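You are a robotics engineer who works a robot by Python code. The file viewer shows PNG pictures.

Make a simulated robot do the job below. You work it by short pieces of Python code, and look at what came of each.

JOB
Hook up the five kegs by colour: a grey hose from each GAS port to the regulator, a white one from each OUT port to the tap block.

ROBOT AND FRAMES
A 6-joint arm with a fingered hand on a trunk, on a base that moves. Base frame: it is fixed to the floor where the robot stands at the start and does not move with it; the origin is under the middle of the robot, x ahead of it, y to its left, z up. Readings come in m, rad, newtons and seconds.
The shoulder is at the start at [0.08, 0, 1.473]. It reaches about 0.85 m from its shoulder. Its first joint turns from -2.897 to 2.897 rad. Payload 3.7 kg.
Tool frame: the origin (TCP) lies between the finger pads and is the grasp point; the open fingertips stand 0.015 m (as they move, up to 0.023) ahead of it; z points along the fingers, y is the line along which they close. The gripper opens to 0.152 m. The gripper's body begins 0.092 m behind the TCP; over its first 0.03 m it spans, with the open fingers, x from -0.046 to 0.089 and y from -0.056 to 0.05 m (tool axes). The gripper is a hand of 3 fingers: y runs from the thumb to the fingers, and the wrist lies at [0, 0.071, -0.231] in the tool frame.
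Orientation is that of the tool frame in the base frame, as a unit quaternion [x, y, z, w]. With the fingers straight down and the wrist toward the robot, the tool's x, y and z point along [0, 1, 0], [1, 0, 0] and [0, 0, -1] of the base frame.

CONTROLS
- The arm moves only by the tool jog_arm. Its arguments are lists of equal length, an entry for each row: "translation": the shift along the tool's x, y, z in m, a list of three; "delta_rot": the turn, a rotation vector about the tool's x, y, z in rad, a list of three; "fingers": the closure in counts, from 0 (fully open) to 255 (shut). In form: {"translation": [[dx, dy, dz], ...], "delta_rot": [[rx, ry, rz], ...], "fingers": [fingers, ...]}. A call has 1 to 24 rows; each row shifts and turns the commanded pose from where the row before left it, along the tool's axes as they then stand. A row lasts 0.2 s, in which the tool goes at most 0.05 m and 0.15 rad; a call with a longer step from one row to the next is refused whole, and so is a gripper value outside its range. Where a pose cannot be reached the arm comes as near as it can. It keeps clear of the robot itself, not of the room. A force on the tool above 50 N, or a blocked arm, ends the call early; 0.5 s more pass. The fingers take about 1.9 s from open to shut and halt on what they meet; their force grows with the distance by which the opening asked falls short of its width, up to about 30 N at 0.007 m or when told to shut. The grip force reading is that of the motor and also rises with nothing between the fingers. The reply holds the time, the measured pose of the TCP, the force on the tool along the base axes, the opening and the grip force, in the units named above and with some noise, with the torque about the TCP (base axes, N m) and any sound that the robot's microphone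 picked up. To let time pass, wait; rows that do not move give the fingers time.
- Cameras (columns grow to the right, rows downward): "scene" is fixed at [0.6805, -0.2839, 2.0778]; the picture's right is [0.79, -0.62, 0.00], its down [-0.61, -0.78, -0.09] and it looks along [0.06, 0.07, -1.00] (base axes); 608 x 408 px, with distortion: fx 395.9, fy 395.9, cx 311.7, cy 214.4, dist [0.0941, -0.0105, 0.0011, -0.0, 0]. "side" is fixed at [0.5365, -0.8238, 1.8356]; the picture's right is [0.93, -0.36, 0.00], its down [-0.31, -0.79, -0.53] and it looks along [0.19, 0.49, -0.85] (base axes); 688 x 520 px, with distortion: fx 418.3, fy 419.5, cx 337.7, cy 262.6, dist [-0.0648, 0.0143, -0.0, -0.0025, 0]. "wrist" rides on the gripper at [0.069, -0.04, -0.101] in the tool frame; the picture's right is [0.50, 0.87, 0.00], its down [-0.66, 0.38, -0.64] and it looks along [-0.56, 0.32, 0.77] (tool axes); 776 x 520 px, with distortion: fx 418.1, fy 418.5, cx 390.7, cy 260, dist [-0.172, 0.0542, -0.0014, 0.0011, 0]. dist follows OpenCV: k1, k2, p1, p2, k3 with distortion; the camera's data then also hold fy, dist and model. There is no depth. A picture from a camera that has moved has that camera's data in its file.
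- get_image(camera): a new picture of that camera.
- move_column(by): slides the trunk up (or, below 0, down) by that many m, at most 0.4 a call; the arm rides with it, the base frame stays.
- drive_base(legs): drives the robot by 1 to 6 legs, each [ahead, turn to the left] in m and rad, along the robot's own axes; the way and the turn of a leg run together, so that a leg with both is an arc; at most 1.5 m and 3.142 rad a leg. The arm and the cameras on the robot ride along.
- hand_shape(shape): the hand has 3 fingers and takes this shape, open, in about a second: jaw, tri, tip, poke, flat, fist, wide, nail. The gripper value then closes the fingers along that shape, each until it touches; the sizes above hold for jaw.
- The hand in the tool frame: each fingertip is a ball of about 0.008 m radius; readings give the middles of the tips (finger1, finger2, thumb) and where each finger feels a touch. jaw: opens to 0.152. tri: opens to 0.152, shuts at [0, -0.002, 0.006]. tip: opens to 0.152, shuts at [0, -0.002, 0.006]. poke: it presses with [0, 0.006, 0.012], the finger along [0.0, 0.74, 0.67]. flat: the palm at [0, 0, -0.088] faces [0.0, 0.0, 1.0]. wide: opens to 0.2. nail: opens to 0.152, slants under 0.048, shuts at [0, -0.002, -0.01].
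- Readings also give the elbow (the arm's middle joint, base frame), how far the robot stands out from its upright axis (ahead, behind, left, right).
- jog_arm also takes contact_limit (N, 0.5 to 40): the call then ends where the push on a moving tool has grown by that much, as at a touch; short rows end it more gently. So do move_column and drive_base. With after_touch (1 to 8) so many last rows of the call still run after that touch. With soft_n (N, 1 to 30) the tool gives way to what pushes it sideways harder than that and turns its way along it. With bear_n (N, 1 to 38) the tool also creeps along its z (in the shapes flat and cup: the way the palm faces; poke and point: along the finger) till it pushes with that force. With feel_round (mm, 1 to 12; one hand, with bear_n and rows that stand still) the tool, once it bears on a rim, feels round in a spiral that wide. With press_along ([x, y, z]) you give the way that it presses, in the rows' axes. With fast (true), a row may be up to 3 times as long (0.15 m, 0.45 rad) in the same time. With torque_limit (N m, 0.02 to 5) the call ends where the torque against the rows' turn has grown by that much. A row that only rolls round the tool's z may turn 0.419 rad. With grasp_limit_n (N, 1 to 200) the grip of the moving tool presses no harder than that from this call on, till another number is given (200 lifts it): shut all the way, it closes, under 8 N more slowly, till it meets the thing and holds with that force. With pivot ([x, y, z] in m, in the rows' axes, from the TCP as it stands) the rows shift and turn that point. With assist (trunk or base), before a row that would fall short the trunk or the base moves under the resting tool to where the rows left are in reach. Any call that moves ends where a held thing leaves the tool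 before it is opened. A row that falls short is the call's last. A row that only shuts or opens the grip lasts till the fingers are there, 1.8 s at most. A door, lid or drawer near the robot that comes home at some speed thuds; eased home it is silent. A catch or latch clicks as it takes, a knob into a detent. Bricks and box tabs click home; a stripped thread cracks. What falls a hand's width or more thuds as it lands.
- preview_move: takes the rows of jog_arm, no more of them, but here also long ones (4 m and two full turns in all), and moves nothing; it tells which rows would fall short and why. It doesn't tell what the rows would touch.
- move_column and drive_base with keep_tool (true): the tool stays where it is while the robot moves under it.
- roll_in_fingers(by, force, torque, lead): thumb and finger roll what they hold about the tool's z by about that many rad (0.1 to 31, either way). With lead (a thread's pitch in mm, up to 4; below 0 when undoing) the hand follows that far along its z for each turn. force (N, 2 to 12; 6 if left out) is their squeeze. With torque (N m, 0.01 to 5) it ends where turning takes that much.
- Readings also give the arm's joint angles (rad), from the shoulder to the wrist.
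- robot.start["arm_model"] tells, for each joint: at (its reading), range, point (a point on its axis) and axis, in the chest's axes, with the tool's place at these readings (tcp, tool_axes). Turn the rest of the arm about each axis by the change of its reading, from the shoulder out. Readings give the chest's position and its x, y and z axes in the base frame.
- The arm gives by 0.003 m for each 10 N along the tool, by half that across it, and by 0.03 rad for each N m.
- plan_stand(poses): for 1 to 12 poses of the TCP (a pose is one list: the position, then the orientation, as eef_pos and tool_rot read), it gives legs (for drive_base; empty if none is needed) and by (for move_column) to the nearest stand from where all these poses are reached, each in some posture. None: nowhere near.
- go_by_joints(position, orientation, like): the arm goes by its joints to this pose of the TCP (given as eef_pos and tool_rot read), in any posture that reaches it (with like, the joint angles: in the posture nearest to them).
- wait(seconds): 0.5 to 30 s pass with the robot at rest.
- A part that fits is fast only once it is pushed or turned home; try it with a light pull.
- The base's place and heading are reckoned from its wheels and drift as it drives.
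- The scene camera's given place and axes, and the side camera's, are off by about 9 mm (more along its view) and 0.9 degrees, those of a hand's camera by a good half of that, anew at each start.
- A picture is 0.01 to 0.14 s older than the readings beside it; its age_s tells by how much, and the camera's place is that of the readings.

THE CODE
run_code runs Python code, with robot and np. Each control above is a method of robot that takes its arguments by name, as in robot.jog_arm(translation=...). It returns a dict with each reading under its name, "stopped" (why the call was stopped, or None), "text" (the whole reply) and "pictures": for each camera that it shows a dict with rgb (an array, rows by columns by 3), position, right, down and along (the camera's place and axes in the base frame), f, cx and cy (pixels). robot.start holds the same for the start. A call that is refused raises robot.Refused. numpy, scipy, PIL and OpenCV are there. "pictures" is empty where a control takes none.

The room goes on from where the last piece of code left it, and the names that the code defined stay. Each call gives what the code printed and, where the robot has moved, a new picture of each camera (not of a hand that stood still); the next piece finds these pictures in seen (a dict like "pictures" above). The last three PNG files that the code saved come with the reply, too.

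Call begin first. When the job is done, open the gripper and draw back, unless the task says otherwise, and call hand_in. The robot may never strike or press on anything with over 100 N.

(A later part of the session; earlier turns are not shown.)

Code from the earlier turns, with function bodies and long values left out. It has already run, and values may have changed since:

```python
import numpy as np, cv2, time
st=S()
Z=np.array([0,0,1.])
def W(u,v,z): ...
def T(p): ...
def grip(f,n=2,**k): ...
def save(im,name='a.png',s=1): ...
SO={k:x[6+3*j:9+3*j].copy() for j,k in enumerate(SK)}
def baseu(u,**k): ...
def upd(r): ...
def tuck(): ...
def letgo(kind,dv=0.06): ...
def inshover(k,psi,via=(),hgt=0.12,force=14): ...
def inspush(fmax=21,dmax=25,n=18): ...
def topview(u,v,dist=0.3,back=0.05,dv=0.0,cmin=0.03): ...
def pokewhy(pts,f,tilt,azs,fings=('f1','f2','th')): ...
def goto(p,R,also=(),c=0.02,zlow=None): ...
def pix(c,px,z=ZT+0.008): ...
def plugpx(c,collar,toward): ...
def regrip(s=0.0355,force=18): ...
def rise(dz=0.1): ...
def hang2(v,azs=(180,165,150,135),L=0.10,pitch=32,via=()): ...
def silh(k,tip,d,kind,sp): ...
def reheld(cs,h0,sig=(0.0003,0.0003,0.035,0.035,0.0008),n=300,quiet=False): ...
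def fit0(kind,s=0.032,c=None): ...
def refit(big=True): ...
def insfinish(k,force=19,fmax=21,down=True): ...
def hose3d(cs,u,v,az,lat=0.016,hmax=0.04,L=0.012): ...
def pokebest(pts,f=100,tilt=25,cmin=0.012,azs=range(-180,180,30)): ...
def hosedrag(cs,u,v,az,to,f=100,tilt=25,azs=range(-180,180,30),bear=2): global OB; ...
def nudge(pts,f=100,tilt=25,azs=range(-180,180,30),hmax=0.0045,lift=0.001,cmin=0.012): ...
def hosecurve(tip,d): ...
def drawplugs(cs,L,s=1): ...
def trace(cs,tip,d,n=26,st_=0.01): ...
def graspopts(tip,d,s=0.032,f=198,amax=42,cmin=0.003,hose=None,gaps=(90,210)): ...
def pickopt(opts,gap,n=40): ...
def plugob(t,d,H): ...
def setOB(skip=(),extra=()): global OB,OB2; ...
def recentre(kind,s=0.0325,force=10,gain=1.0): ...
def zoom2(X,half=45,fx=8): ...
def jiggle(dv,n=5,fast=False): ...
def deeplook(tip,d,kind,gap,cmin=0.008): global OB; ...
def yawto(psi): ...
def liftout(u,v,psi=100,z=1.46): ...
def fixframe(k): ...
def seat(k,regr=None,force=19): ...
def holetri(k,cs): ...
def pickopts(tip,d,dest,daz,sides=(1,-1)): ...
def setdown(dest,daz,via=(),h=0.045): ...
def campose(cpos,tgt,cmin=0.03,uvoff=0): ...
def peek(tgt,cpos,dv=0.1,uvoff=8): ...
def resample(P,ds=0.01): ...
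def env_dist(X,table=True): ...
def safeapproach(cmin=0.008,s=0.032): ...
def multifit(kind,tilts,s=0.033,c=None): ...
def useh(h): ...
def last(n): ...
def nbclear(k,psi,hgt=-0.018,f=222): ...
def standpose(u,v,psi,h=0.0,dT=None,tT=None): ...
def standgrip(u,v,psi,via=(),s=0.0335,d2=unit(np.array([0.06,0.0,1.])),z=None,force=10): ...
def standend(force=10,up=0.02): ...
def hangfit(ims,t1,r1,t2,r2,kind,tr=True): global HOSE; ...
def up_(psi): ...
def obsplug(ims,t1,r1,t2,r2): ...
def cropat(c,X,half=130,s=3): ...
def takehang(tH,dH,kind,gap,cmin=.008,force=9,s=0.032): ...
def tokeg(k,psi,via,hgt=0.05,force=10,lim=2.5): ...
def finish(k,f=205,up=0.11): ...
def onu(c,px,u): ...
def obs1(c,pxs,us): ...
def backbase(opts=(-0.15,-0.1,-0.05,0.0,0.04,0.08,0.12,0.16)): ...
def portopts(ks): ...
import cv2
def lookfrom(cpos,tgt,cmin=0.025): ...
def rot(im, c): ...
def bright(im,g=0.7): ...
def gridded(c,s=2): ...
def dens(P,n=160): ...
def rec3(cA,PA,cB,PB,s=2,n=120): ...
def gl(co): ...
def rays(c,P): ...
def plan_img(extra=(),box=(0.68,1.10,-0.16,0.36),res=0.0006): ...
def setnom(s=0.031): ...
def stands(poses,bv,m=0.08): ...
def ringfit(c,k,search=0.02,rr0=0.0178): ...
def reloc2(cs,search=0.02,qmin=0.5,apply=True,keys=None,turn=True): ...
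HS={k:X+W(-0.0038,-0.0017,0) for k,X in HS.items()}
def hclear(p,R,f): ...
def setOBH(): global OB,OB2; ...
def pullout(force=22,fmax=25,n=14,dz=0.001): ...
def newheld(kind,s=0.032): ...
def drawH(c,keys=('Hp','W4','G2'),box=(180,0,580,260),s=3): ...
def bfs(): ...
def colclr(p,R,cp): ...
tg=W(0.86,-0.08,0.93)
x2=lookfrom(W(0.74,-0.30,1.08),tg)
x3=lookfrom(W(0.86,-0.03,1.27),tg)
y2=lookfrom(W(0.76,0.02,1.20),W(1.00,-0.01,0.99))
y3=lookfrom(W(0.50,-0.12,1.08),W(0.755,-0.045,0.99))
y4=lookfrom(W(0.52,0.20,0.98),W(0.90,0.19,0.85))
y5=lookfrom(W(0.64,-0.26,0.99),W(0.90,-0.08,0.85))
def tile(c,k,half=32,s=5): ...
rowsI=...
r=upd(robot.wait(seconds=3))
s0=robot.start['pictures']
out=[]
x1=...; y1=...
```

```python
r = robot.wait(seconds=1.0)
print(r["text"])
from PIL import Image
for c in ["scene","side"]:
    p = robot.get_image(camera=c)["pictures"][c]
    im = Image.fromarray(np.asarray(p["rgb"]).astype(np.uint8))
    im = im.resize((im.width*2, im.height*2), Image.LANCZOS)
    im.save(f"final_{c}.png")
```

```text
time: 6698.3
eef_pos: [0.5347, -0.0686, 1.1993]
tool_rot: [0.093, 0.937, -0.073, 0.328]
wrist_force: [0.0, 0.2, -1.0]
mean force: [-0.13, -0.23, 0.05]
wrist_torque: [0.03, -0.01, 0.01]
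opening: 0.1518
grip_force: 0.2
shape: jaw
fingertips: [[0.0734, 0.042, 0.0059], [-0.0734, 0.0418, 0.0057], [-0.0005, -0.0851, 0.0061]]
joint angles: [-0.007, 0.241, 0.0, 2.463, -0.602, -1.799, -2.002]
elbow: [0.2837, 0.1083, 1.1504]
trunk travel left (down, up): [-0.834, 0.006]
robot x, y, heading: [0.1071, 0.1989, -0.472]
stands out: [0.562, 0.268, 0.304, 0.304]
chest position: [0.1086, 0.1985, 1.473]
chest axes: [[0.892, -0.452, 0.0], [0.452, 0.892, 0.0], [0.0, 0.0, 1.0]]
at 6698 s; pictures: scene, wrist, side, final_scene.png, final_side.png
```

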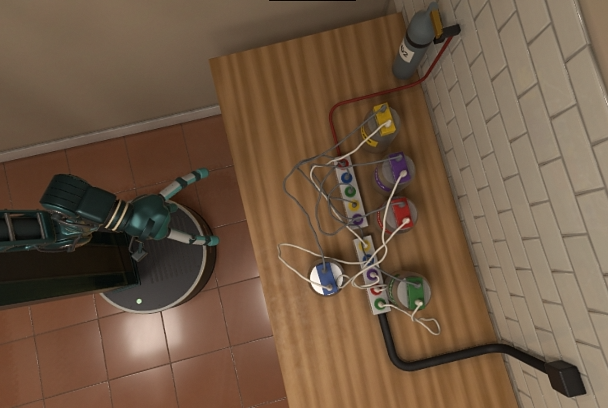

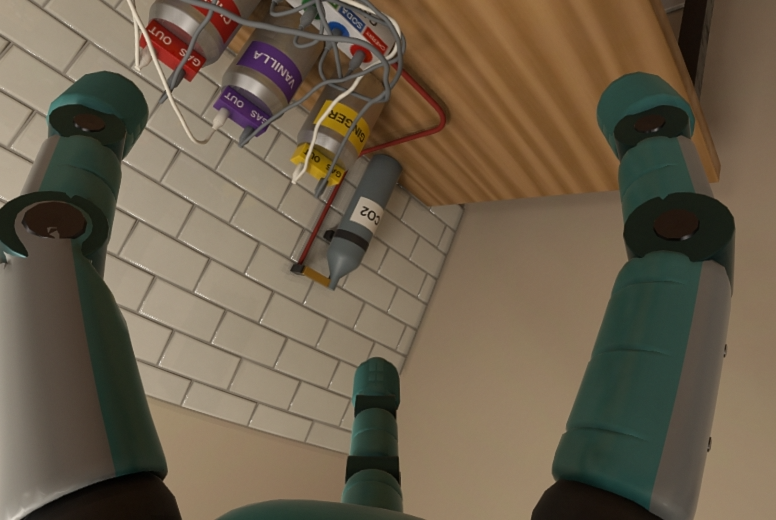

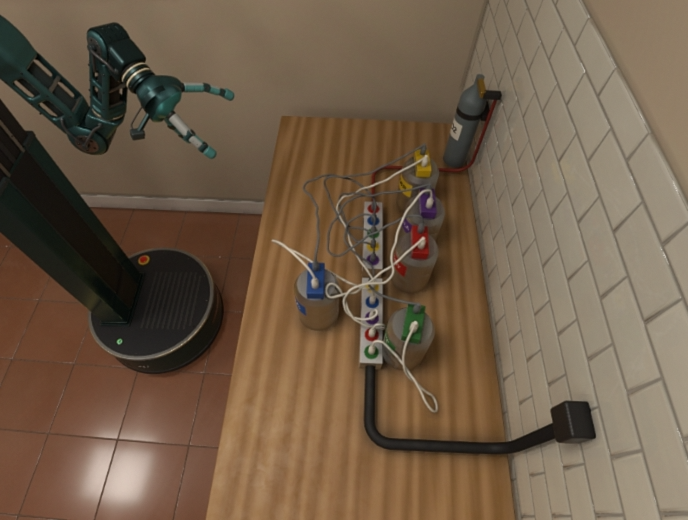

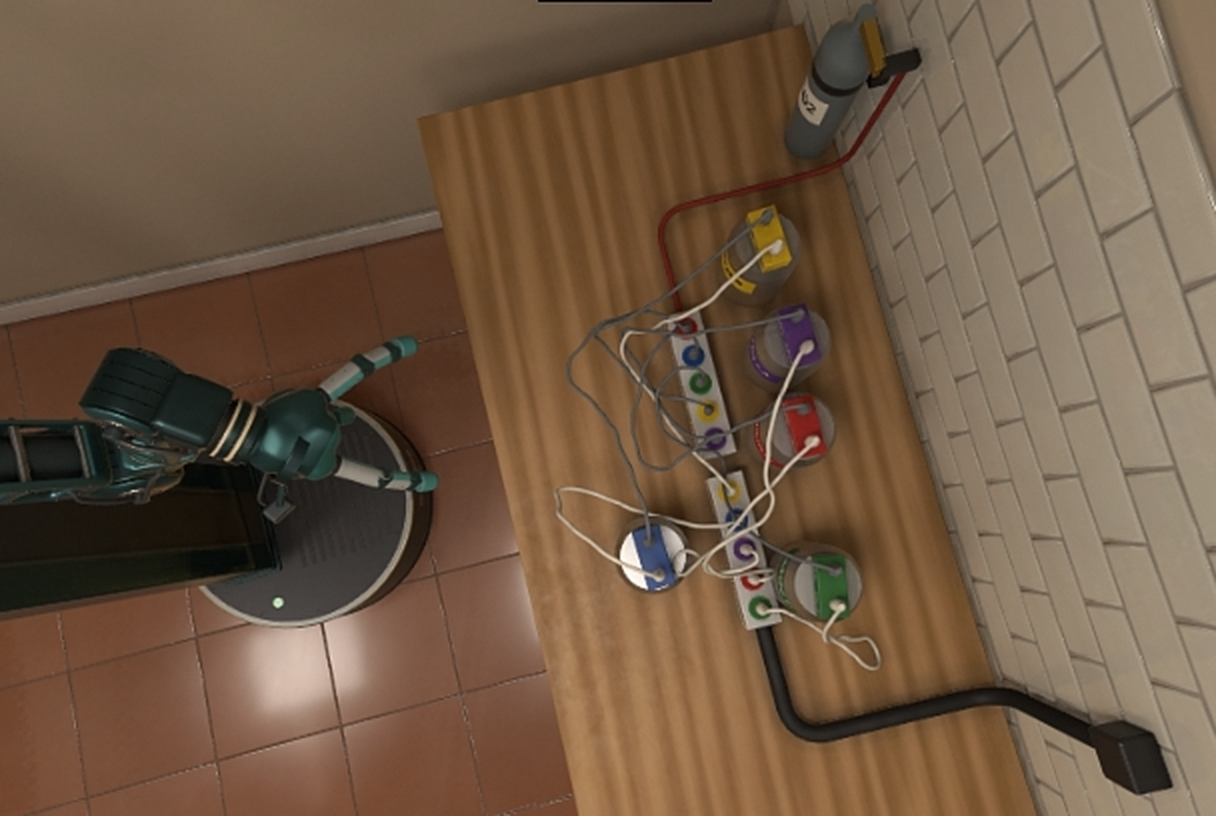

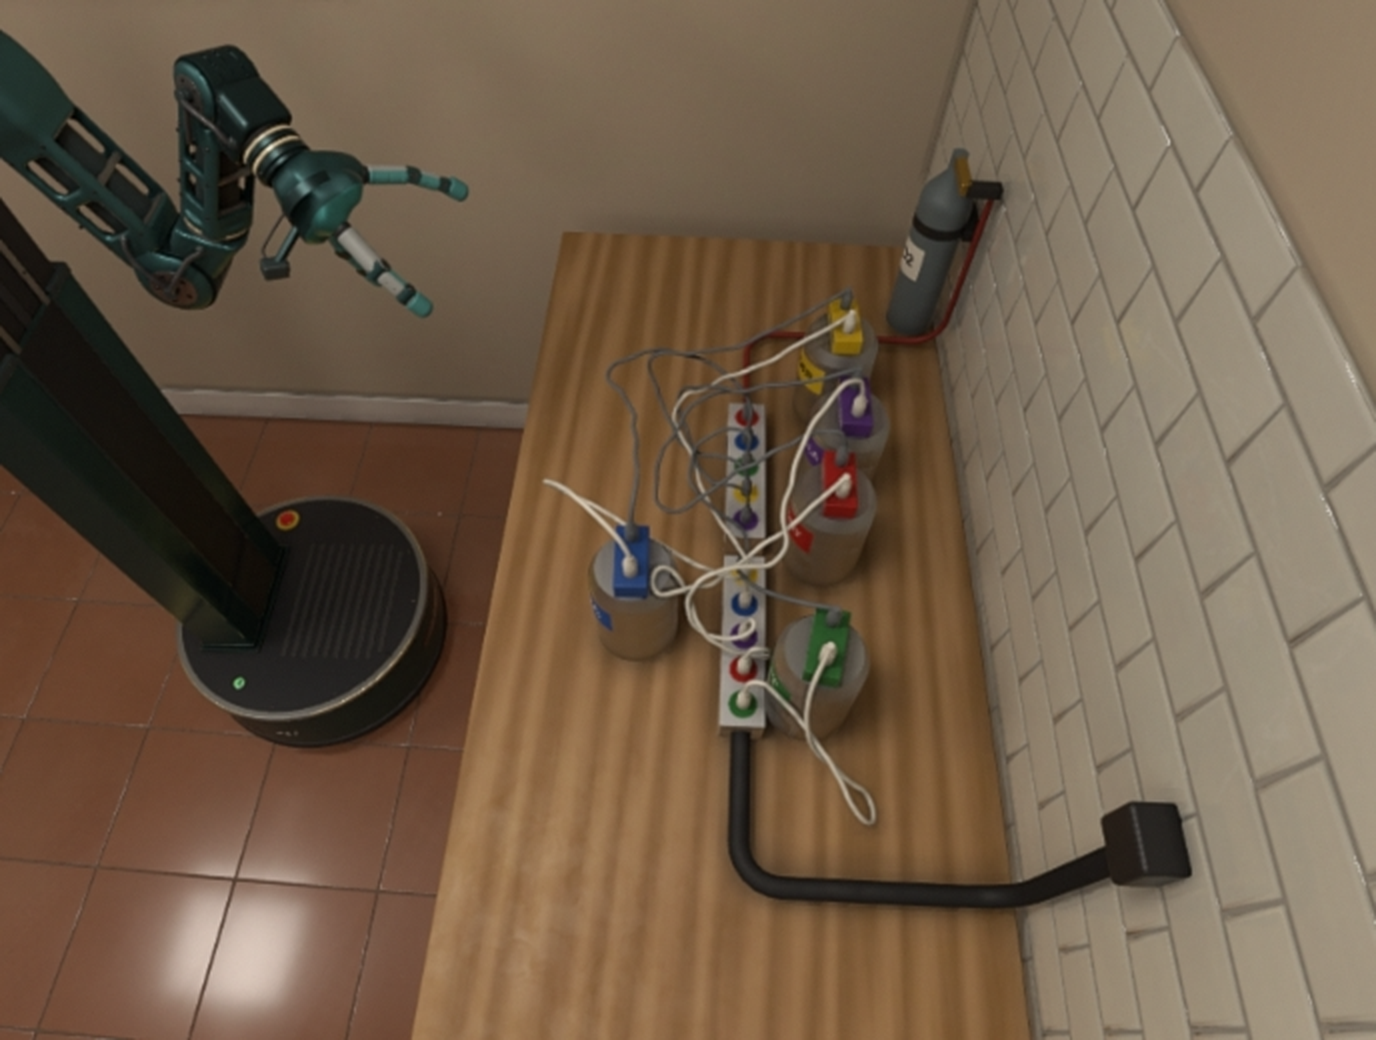

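Request:
hand_in()

```text
Handed in.
```

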